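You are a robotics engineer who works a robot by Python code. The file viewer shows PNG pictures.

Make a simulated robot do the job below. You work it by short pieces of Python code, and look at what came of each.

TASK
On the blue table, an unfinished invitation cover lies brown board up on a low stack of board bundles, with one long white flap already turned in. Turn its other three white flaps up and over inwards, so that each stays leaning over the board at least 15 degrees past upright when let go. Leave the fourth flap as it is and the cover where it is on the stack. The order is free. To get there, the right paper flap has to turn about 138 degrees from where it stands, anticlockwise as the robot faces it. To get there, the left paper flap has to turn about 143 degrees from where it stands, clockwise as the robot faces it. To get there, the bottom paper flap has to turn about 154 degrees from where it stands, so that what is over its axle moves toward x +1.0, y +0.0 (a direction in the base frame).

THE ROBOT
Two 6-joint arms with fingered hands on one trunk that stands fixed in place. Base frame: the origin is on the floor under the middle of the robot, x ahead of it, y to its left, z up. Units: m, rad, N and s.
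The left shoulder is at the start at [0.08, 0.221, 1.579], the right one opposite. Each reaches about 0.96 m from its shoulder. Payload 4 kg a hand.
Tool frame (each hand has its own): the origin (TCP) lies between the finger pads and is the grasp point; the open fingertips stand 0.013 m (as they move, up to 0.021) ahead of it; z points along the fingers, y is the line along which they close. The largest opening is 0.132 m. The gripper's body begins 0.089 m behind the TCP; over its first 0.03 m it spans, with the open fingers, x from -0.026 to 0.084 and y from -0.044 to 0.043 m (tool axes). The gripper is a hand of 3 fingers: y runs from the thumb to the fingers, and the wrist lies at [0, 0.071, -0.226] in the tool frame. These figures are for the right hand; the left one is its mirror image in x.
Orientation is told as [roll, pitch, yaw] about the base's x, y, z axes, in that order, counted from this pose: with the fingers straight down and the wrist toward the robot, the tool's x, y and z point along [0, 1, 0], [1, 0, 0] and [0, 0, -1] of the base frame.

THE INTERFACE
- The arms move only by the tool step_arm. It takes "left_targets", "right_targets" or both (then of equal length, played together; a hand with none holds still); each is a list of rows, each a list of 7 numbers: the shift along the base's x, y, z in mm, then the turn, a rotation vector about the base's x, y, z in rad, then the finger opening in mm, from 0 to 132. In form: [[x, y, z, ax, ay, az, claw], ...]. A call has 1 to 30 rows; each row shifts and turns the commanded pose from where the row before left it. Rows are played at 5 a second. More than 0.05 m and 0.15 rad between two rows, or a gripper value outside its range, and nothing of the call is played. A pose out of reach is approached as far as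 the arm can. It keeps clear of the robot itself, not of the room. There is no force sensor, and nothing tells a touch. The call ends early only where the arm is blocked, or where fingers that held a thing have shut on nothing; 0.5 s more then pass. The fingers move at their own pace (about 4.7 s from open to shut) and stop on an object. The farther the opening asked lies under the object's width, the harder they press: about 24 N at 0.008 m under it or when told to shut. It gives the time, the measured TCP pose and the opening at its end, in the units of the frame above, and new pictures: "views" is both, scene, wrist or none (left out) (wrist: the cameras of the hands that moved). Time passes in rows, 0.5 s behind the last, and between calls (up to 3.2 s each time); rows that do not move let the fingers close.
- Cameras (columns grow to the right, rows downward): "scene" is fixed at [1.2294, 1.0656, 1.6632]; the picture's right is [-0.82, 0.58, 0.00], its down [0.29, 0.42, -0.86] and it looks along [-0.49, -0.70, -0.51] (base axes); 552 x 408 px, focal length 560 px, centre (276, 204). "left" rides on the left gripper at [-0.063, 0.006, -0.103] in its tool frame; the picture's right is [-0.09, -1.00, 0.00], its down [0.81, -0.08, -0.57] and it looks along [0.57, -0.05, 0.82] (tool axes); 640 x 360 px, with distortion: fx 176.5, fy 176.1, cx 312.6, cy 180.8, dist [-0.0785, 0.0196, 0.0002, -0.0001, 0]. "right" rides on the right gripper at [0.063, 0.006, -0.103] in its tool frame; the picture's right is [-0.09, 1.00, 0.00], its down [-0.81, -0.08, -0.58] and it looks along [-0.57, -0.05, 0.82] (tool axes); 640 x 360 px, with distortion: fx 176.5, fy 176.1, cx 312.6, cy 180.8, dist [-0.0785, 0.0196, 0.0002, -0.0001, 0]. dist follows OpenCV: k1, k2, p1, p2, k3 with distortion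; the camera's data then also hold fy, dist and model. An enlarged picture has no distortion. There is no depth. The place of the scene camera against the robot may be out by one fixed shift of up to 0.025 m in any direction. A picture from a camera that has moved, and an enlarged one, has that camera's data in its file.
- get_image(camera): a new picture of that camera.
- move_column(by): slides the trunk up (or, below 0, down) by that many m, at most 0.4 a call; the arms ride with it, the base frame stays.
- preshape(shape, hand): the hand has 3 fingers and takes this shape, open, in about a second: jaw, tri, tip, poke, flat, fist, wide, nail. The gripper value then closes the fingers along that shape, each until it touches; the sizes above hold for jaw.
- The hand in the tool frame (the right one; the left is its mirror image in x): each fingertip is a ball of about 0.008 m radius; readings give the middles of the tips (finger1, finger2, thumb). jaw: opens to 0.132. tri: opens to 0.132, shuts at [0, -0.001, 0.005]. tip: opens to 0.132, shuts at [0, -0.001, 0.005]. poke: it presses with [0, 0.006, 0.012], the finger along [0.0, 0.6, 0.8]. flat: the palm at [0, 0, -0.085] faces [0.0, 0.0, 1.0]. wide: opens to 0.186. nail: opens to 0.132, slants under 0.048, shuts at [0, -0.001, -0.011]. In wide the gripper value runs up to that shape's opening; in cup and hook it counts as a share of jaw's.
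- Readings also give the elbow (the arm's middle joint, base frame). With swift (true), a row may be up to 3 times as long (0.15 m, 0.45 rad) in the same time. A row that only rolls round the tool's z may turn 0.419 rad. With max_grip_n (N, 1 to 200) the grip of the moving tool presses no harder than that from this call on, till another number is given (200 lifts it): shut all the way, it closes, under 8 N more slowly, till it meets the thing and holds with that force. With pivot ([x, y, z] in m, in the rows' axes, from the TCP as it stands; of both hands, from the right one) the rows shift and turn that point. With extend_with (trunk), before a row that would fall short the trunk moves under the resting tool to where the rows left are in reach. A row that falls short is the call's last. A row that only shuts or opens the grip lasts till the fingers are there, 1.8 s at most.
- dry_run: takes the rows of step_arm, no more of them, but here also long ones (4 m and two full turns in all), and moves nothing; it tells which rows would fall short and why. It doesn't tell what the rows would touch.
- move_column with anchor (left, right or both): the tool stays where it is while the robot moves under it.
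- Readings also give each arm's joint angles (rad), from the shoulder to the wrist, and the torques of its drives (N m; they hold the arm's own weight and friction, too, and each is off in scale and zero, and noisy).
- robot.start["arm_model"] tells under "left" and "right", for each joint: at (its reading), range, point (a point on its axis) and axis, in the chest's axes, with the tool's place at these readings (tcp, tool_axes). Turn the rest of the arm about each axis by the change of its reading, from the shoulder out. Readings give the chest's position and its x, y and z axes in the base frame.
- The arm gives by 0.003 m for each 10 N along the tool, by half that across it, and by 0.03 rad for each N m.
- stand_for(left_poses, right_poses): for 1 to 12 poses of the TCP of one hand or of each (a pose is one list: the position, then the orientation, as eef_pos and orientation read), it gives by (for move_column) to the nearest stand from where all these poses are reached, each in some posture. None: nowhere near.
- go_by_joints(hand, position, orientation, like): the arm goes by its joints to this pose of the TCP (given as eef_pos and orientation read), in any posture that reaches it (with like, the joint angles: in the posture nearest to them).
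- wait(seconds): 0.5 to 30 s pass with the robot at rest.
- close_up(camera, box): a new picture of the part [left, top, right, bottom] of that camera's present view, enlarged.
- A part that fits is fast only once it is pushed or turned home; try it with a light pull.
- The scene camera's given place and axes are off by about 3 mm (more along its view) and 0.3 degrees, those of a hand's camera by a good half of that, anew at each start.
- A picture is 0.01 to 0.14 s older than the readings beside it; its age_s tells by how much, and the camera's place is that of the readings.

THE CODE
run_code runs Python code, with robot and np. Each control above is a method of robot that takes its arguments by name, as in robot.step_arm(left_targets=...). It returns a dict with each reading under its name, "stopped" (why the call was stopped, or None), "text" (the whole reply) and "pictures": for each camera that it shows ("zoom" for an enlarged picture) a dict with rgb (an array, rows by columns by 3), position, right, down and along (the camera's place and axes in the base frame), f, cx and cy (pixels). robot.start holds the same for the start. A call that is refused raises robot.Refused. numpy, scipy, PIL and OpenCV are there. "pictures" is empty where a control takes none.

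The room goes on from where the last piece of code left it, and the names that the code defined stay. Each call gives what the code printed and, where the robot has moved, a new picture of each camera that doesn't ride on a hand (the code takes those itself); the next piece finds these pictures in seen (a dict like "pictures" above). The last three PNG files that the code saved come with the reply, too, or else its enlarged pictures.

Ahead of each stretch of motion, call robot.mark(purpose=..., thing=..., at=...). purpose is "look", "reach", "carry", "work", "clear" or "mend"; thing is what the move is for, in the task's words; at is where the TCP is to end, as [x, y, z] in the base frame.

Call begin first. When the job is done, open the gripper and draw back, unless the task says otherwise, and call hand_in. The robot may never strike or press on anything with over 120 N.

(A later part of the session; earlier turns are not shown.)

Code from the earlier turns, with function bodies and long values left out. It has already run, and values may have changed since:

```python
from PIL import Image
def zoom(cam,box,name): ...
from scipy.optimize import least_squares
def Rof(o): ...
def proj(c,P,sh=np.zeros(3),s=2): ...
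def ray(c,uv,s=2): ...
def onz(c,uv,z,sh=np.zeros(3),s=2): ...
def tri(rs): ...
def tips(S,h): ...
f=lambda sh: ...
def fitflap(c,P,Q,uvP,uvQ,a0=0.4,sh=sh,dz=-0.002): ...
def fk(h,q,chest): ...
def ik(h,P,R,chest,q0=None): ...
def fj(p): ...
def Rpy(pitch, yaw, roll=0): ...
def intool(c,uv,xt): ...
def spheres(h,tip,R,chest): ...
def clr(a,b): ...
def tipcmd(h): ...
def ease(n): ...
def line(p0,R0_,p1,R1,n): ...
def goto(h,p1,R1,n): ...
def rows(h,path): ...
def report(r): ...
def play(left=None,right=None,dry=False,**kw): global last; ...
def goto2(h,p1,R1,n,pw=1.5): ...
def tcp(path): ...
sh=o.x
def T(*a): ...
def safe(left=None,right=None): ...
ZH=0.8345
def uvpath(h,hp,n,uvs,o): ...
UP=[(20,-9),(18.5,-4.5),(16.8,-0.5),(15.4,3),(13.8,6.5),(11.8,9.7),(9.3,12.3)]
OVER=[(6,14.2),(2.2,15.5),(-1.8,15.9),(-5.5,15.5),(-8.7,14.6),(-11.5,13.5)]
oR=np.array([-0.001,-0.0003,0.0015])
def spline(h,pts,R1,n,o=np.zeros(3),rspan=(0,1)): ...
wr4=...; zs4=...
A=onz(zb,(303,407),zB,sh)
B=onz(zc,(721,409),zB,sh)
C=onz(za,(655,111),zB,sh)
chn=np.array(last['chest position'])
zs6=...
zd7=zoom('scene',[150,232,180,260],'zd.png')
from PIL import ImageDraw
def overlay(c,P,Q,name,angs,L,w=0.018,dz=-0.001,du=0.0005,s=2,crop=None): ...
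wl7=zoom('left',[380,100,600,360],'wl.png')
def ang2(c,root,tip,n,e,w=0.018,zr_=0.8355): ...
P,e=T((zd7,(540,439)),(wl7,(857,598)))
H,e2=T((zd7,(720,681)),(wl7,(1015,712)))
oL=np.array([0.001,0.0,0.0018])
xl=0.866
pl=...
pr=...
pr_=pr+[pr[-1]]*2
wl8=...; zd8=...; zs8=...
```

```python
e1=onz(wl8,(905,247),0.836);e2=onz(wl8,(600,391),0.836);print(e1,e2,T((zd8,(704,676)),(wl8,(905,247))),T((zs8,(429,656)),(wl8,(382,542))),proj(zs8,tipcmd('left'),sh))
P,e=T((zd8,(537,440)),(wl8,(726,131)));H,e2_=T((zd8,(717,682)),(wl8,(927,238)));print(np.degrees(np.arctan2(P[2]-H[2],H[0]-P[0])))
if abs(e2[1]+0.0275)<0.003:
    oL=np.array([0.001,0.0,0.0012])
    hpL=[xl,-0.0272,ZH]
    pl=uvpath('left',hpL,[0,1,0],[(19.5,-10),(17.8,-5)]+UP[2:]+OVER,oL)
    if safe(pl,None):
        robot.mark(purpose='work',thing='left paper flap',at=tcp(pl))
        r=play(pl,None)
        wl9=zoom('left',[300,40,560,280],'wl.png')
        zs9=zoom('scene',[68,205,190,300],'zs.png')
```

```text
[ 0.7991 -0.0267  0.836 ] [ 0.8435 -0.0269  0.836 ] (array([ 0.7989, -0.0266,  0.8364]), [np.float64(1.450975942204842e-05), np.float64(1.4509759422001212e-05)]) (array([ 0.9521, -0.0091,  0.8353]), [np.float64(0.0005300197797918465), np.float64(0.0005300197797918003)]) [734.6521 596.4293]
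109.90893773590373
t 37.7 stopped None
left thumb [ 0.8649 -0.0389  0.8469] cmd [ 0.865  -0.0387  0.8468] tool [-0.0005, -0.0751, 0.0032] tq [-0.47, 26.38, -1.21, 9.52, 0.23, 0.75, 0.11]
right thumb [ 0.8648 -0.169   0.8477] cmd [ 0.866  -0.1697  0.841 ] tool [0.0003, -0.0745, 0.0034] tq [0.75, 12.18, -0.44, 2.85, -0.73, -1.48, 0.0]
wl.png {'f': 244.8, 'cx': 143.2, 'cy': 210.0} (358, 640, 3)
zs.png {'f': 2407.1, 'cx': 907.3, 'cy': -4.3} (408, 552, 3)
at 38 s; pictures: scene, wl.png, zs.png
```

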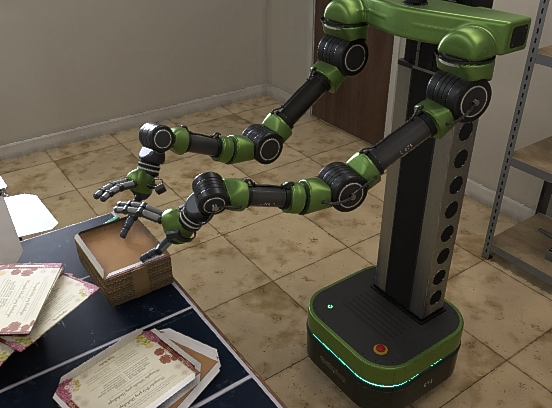

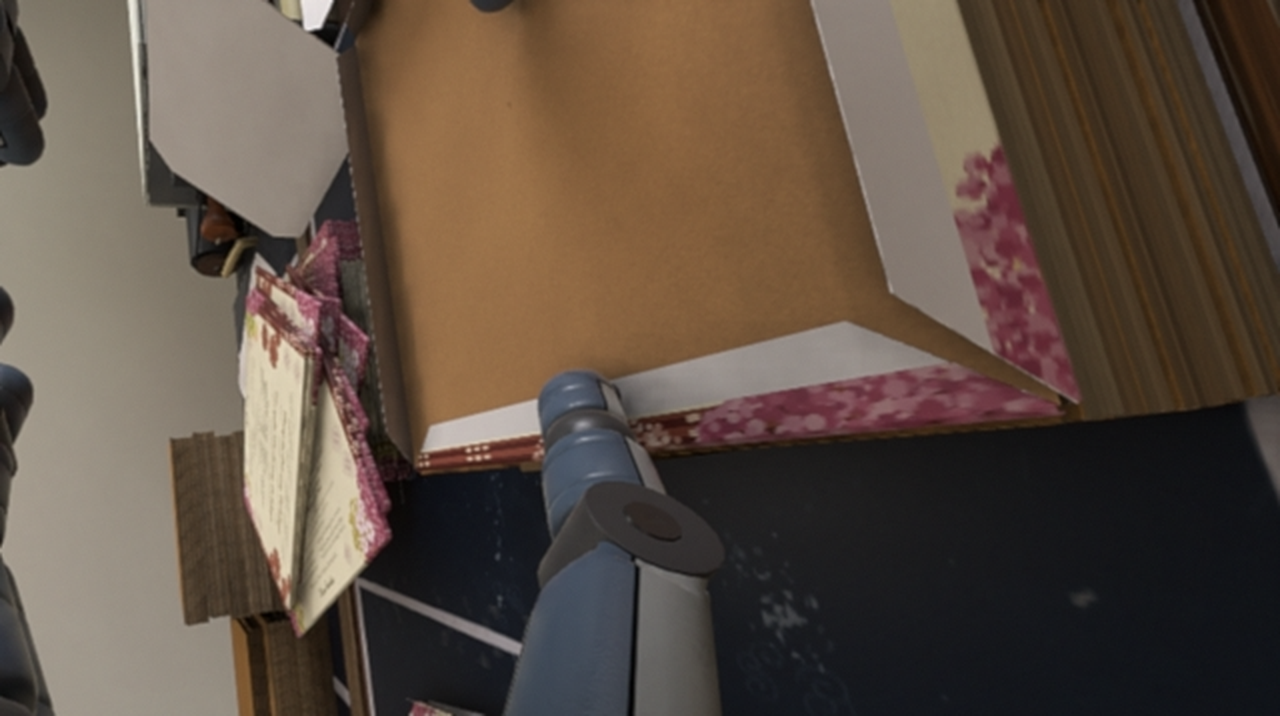

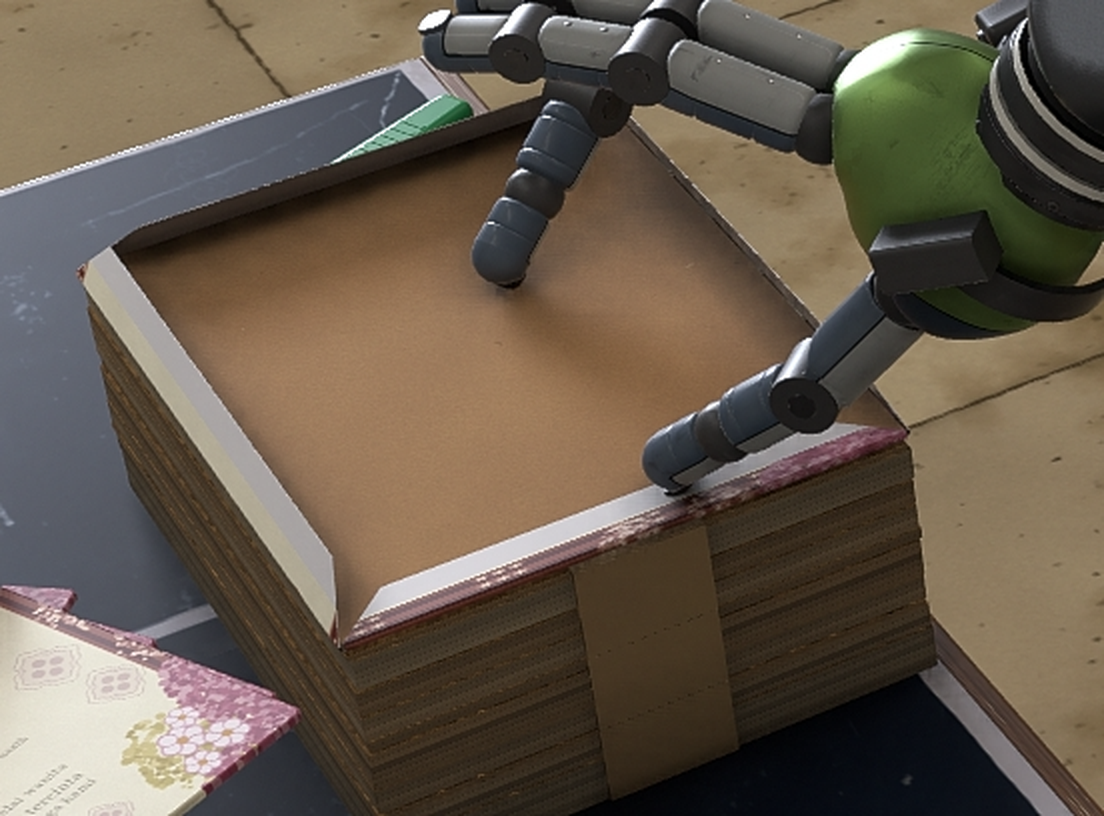

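```python
pl=spline('left',[[xl,-0.0405,0.863],[xl-0.008,-0.036,0.885]],None,5,oL)
if safe(pl,None):
    robot.mark(purpose='clear',thing='left paper flap',at=tcp(pl))
    r=play(pl,None)
    wl10=zoom('left',[320,40,580,280],'wl.png')
    zs10=zoom('scene',[68,205,180,288],'zs.png')
```

```text
t 39.4 stopped None
left thumb [ 0.8558 -0.0374  0.8833] cmd [ 0.857  -0.036   0.8838] tool [-0.0005, -0.0751, 0.0032] tq [0.62, 25.63, -1.01, 10.26, 0.4, 0.65, 0.0]
right thumb [ 0.8645 -0.1691  0.8476] cmd [ 0.866  -0.1697  0.841 ] tool [0.0003, -0.0745, 0.0034] tq [0.04, 12.1, -0.98, 3.12, -0.73, -1.31, 0.06]
wl.png {'f': 245.0, 'cx': 115.0, 'cy': 211.3} (358, 640, 3)
zs.png {'f': 2755.2, 'cx': 1023.2, 'cy': -4.9} (408, 552, 3)
at 39 s; pictures: scene, wl.png, zs.png
```

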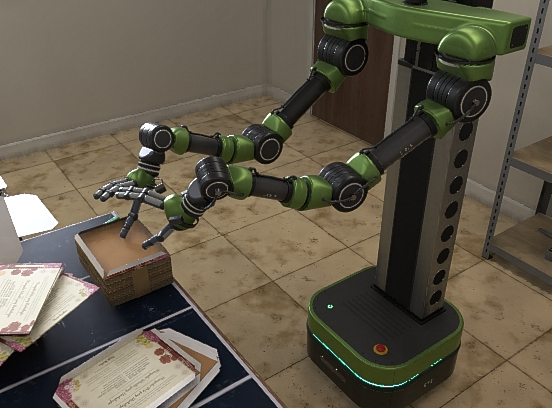

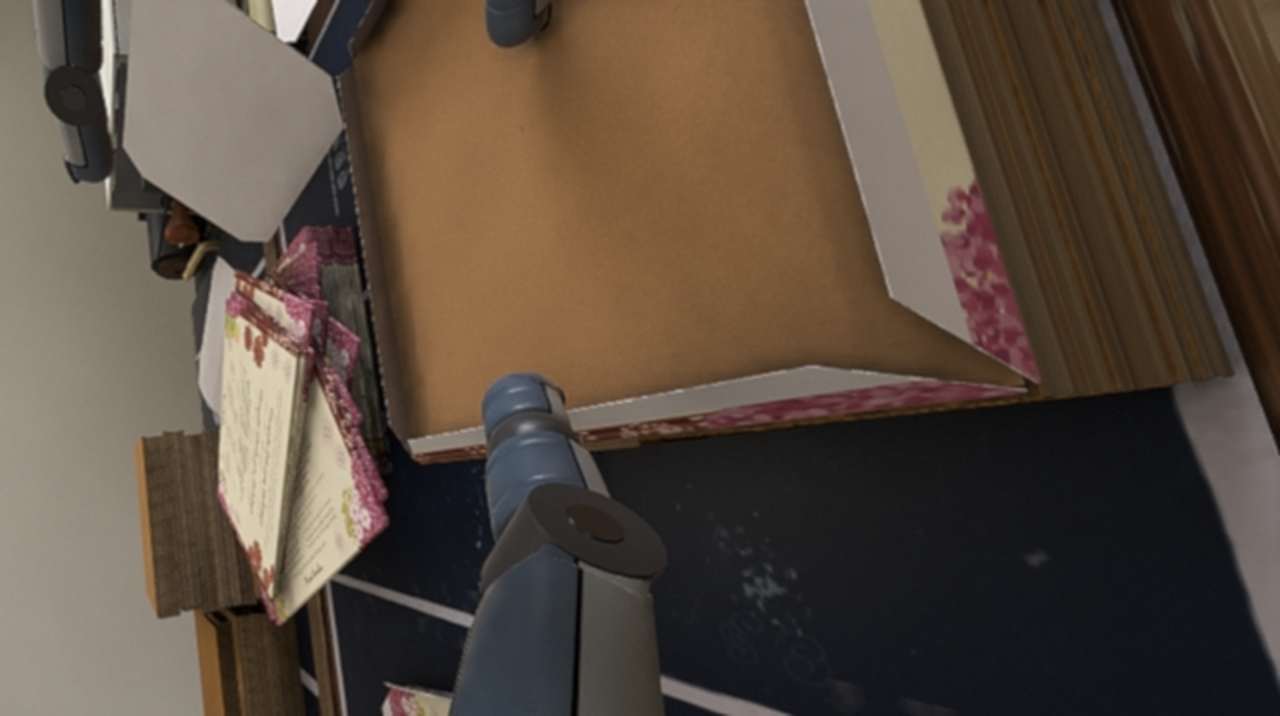

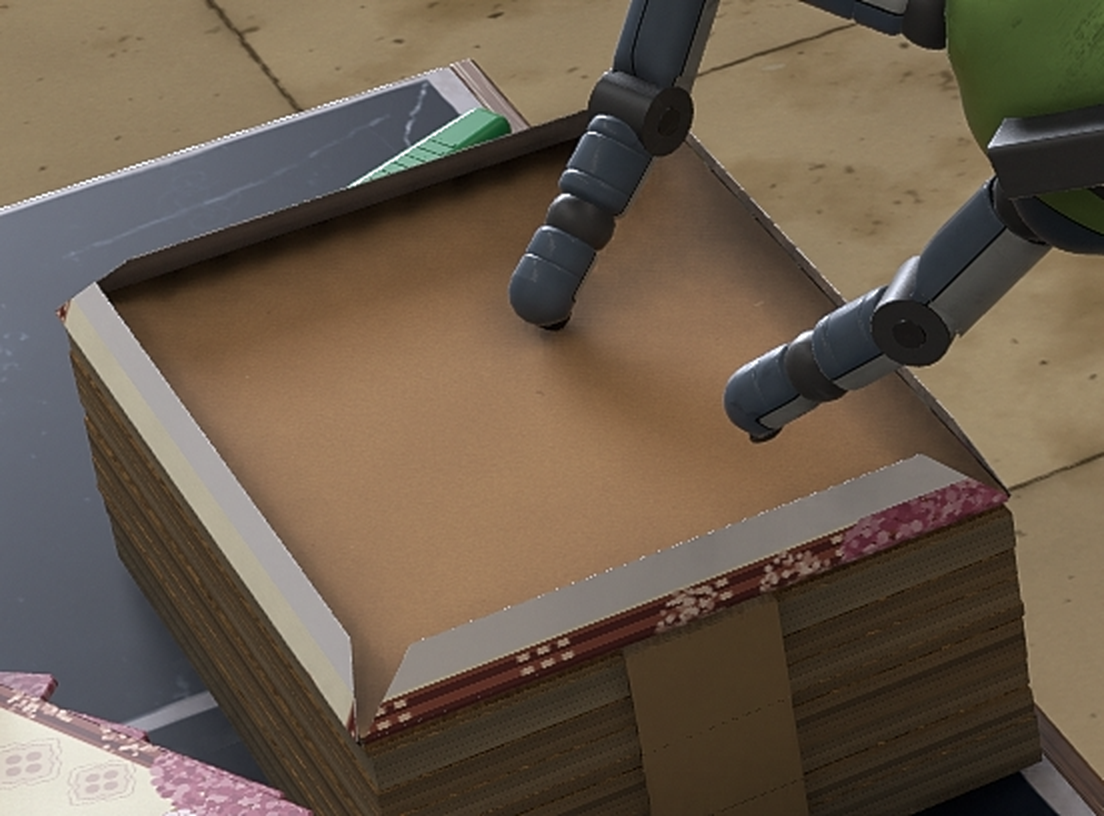

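```python
P,e=T((zs10,(919,454)),(wl10,(813,365)));H,e2=T((zs10,(1008,499)),(wl10,(1029,391)));print('left',P,H,e,e2,np.degrees(np.arctan2(P[2]-H[2],P[1]-H[1])))
print(ang2(wl10,(1029,391),(813,365),[0,1,0],[1,0,0],0.0185,0.8345))
zd10=zoom('scene',[150,232,180,260],'zd.png')
P,e=T((zd10,(540,440)),(wl10,(891,296)));H,e2=T((zd10,(719,681)),(wl10,(1040,382)));print('bottom',P,H,np.degrees(np.arctan2(P[2]-H[2],H[0]-P[0])))
```

```text
left [ 0.8167 -0.0367  0.8501] [ 0.7987 -0.0264  0.8347] [np.float64(0.0003259869260775557), np.float64(0.00032598692607759206)] [np.float64(5.161878479475618e-05), np.float64(5.161878479476549e-05)] 123.555919034788
(array([ 0.7987, -0.0264,  0.8345]), np.float64(122.99799852967396), np.float64(0.01771999911592269), array([-0.,  0.]))
zd.png {'f': 8167.1, 'cx': 1893.4, 'cy': -408.0} (408, 552, 3)
bottom [ 0.8037 -0.0457  0.8522] [ 0.7973 -0.0276  0.8346] 109.74339029650785
at 39 s; pictures: zd.png
```

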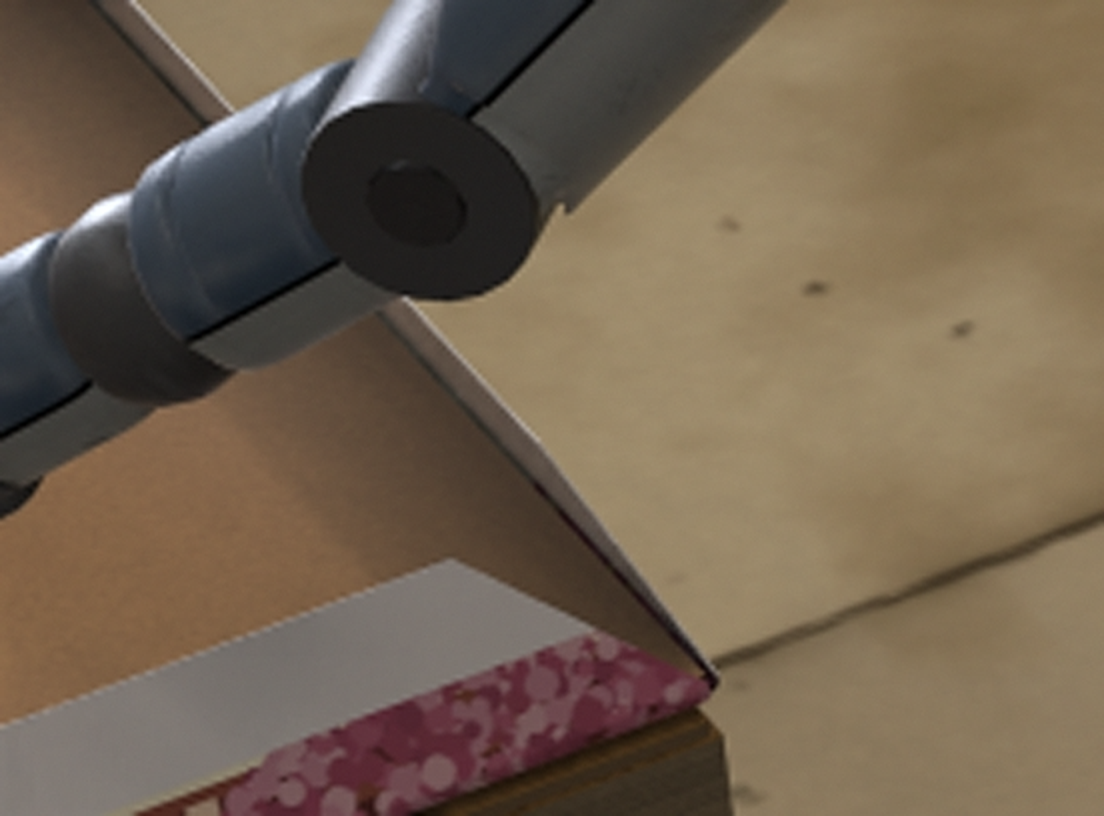

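```python
pr=spline('right',[[0.864,-0.17,0.868],[0.835,-0.19,0.908],[0.76,-0.25,0.935]],Rpy(75,24),10,oR)
pl=goto('left',[0.76,0.05,0.935],None,9)
if safe(pl,pr):
    robot.mark(purpose='clear',thing='invitation cover',at=tcp(pr))
    r=play(pl,pr)
    robot.wait(seconds=3)
    zs11=zoom('scene',[68,205,180,288],'zs.png')
    zd11=zoom('scene',[150,232,180,260],'zd.png')
    wr11=zoom('right',[130,10,330,230],'wr.png')
```

```text
t 41.9 stopped None
left thumb [0.7565 0.0487 0.9358] cmd [0.76  0.05  0.935] tool [-0.0005, -0.0751, 0.0032] tq [0.22, 22.3, -0.97, 8.08, 0.25, 0.79, 0.05]
right thumb [ 0.7611 -0.2494  0.932 ] cmd [ 0.761  -0.2497  0.9335] tool [0.0003, -0.0745, 0.0034] tq [0.72, 15.74, -0.78, 7.04, 0.22, 0.14, 0.11]
zs.png {'f': 2755.2, 'cx': 1023.2, 'cy': -4.9} (408, 552, 3)
zd.png {'f': 8167.1, 'cx': 1893.4, 'cy': -408.0} (408, 552, 3)
wr.png {'f': 265.3, 'cx': 454.5, 'cy': 278.7} (358, 640, 3)
at 45 s; pictures: scene, zs.png, zd.png, wr.png
```

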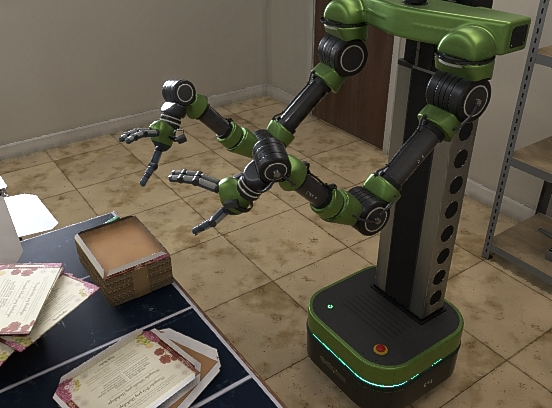

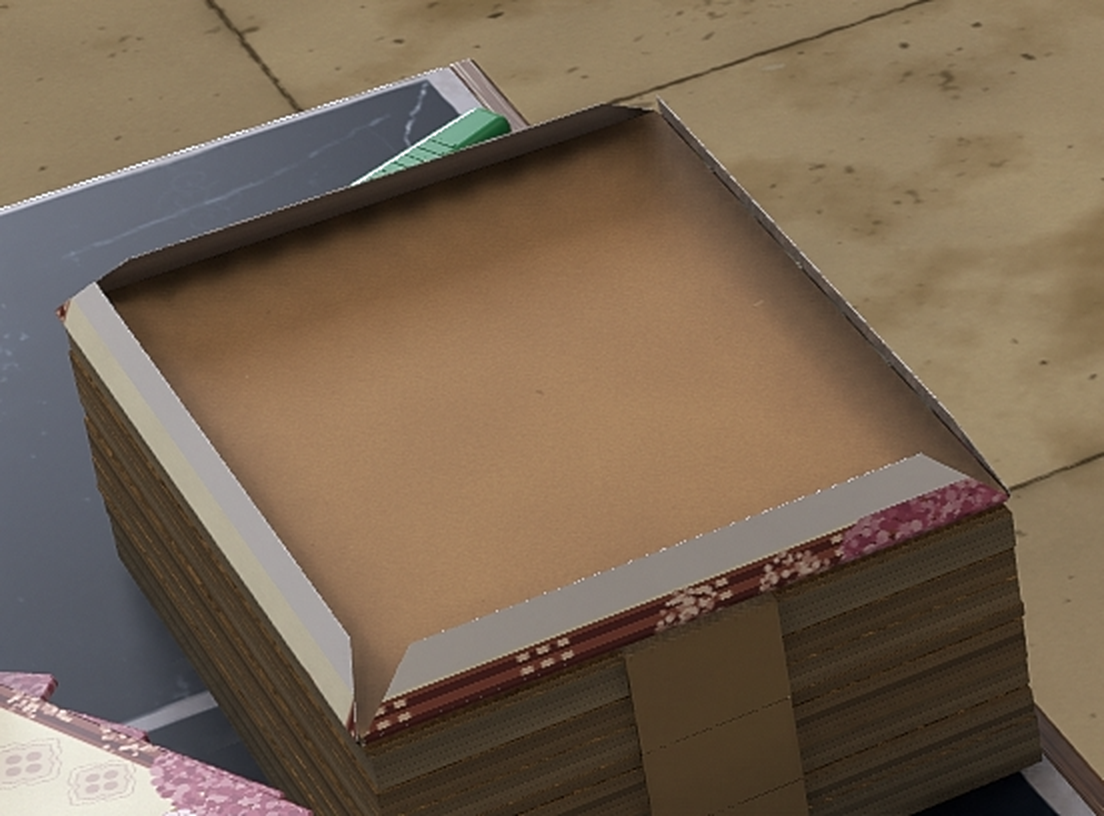

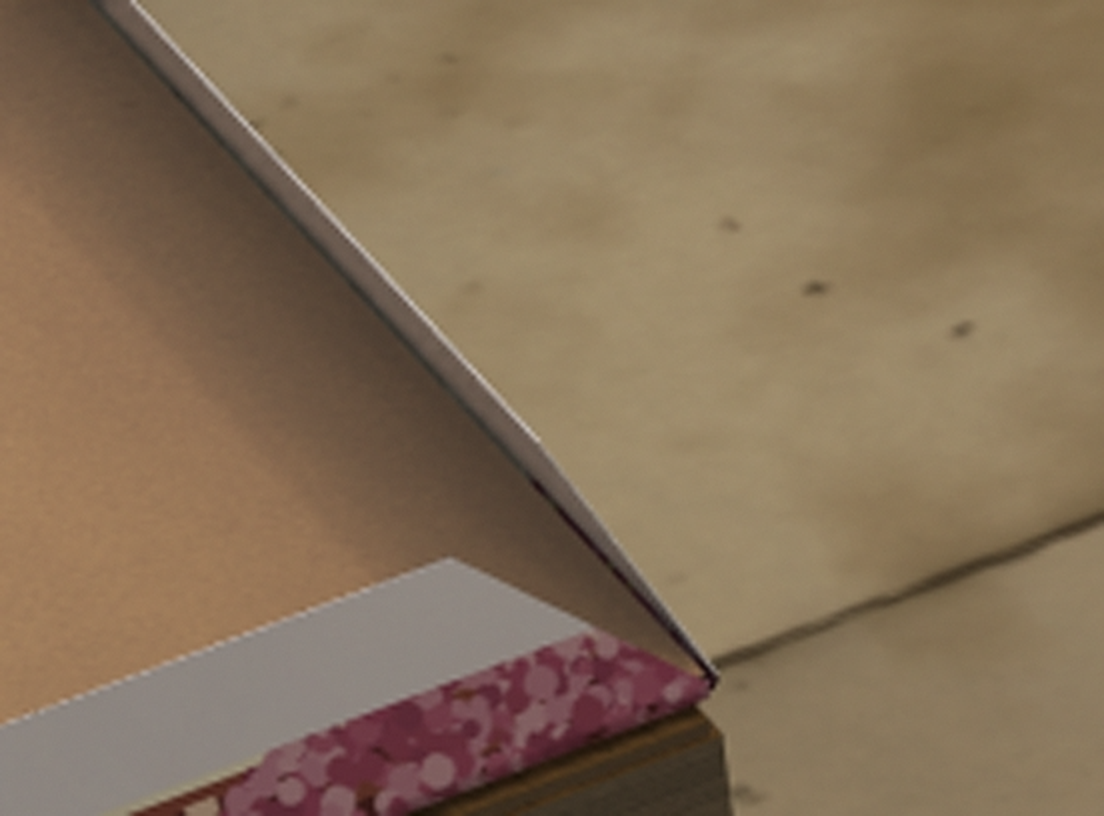

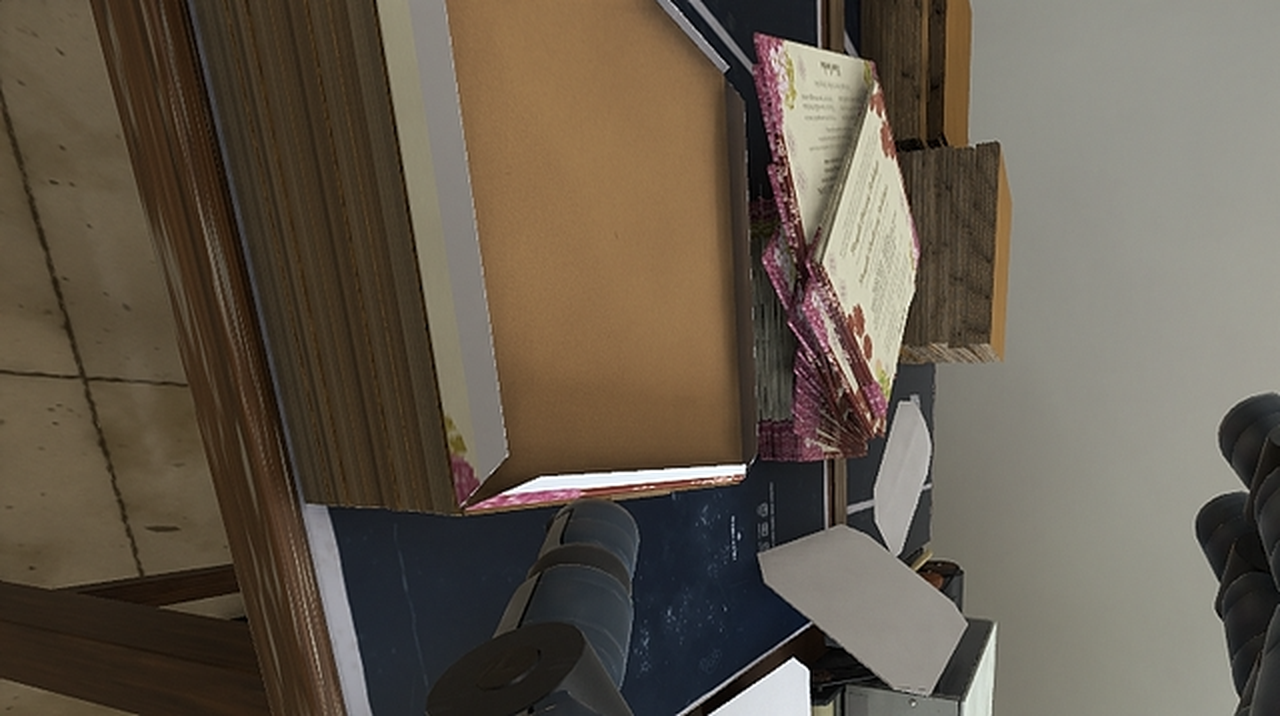

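Request:
hand_in()

```text
Handed in.
```

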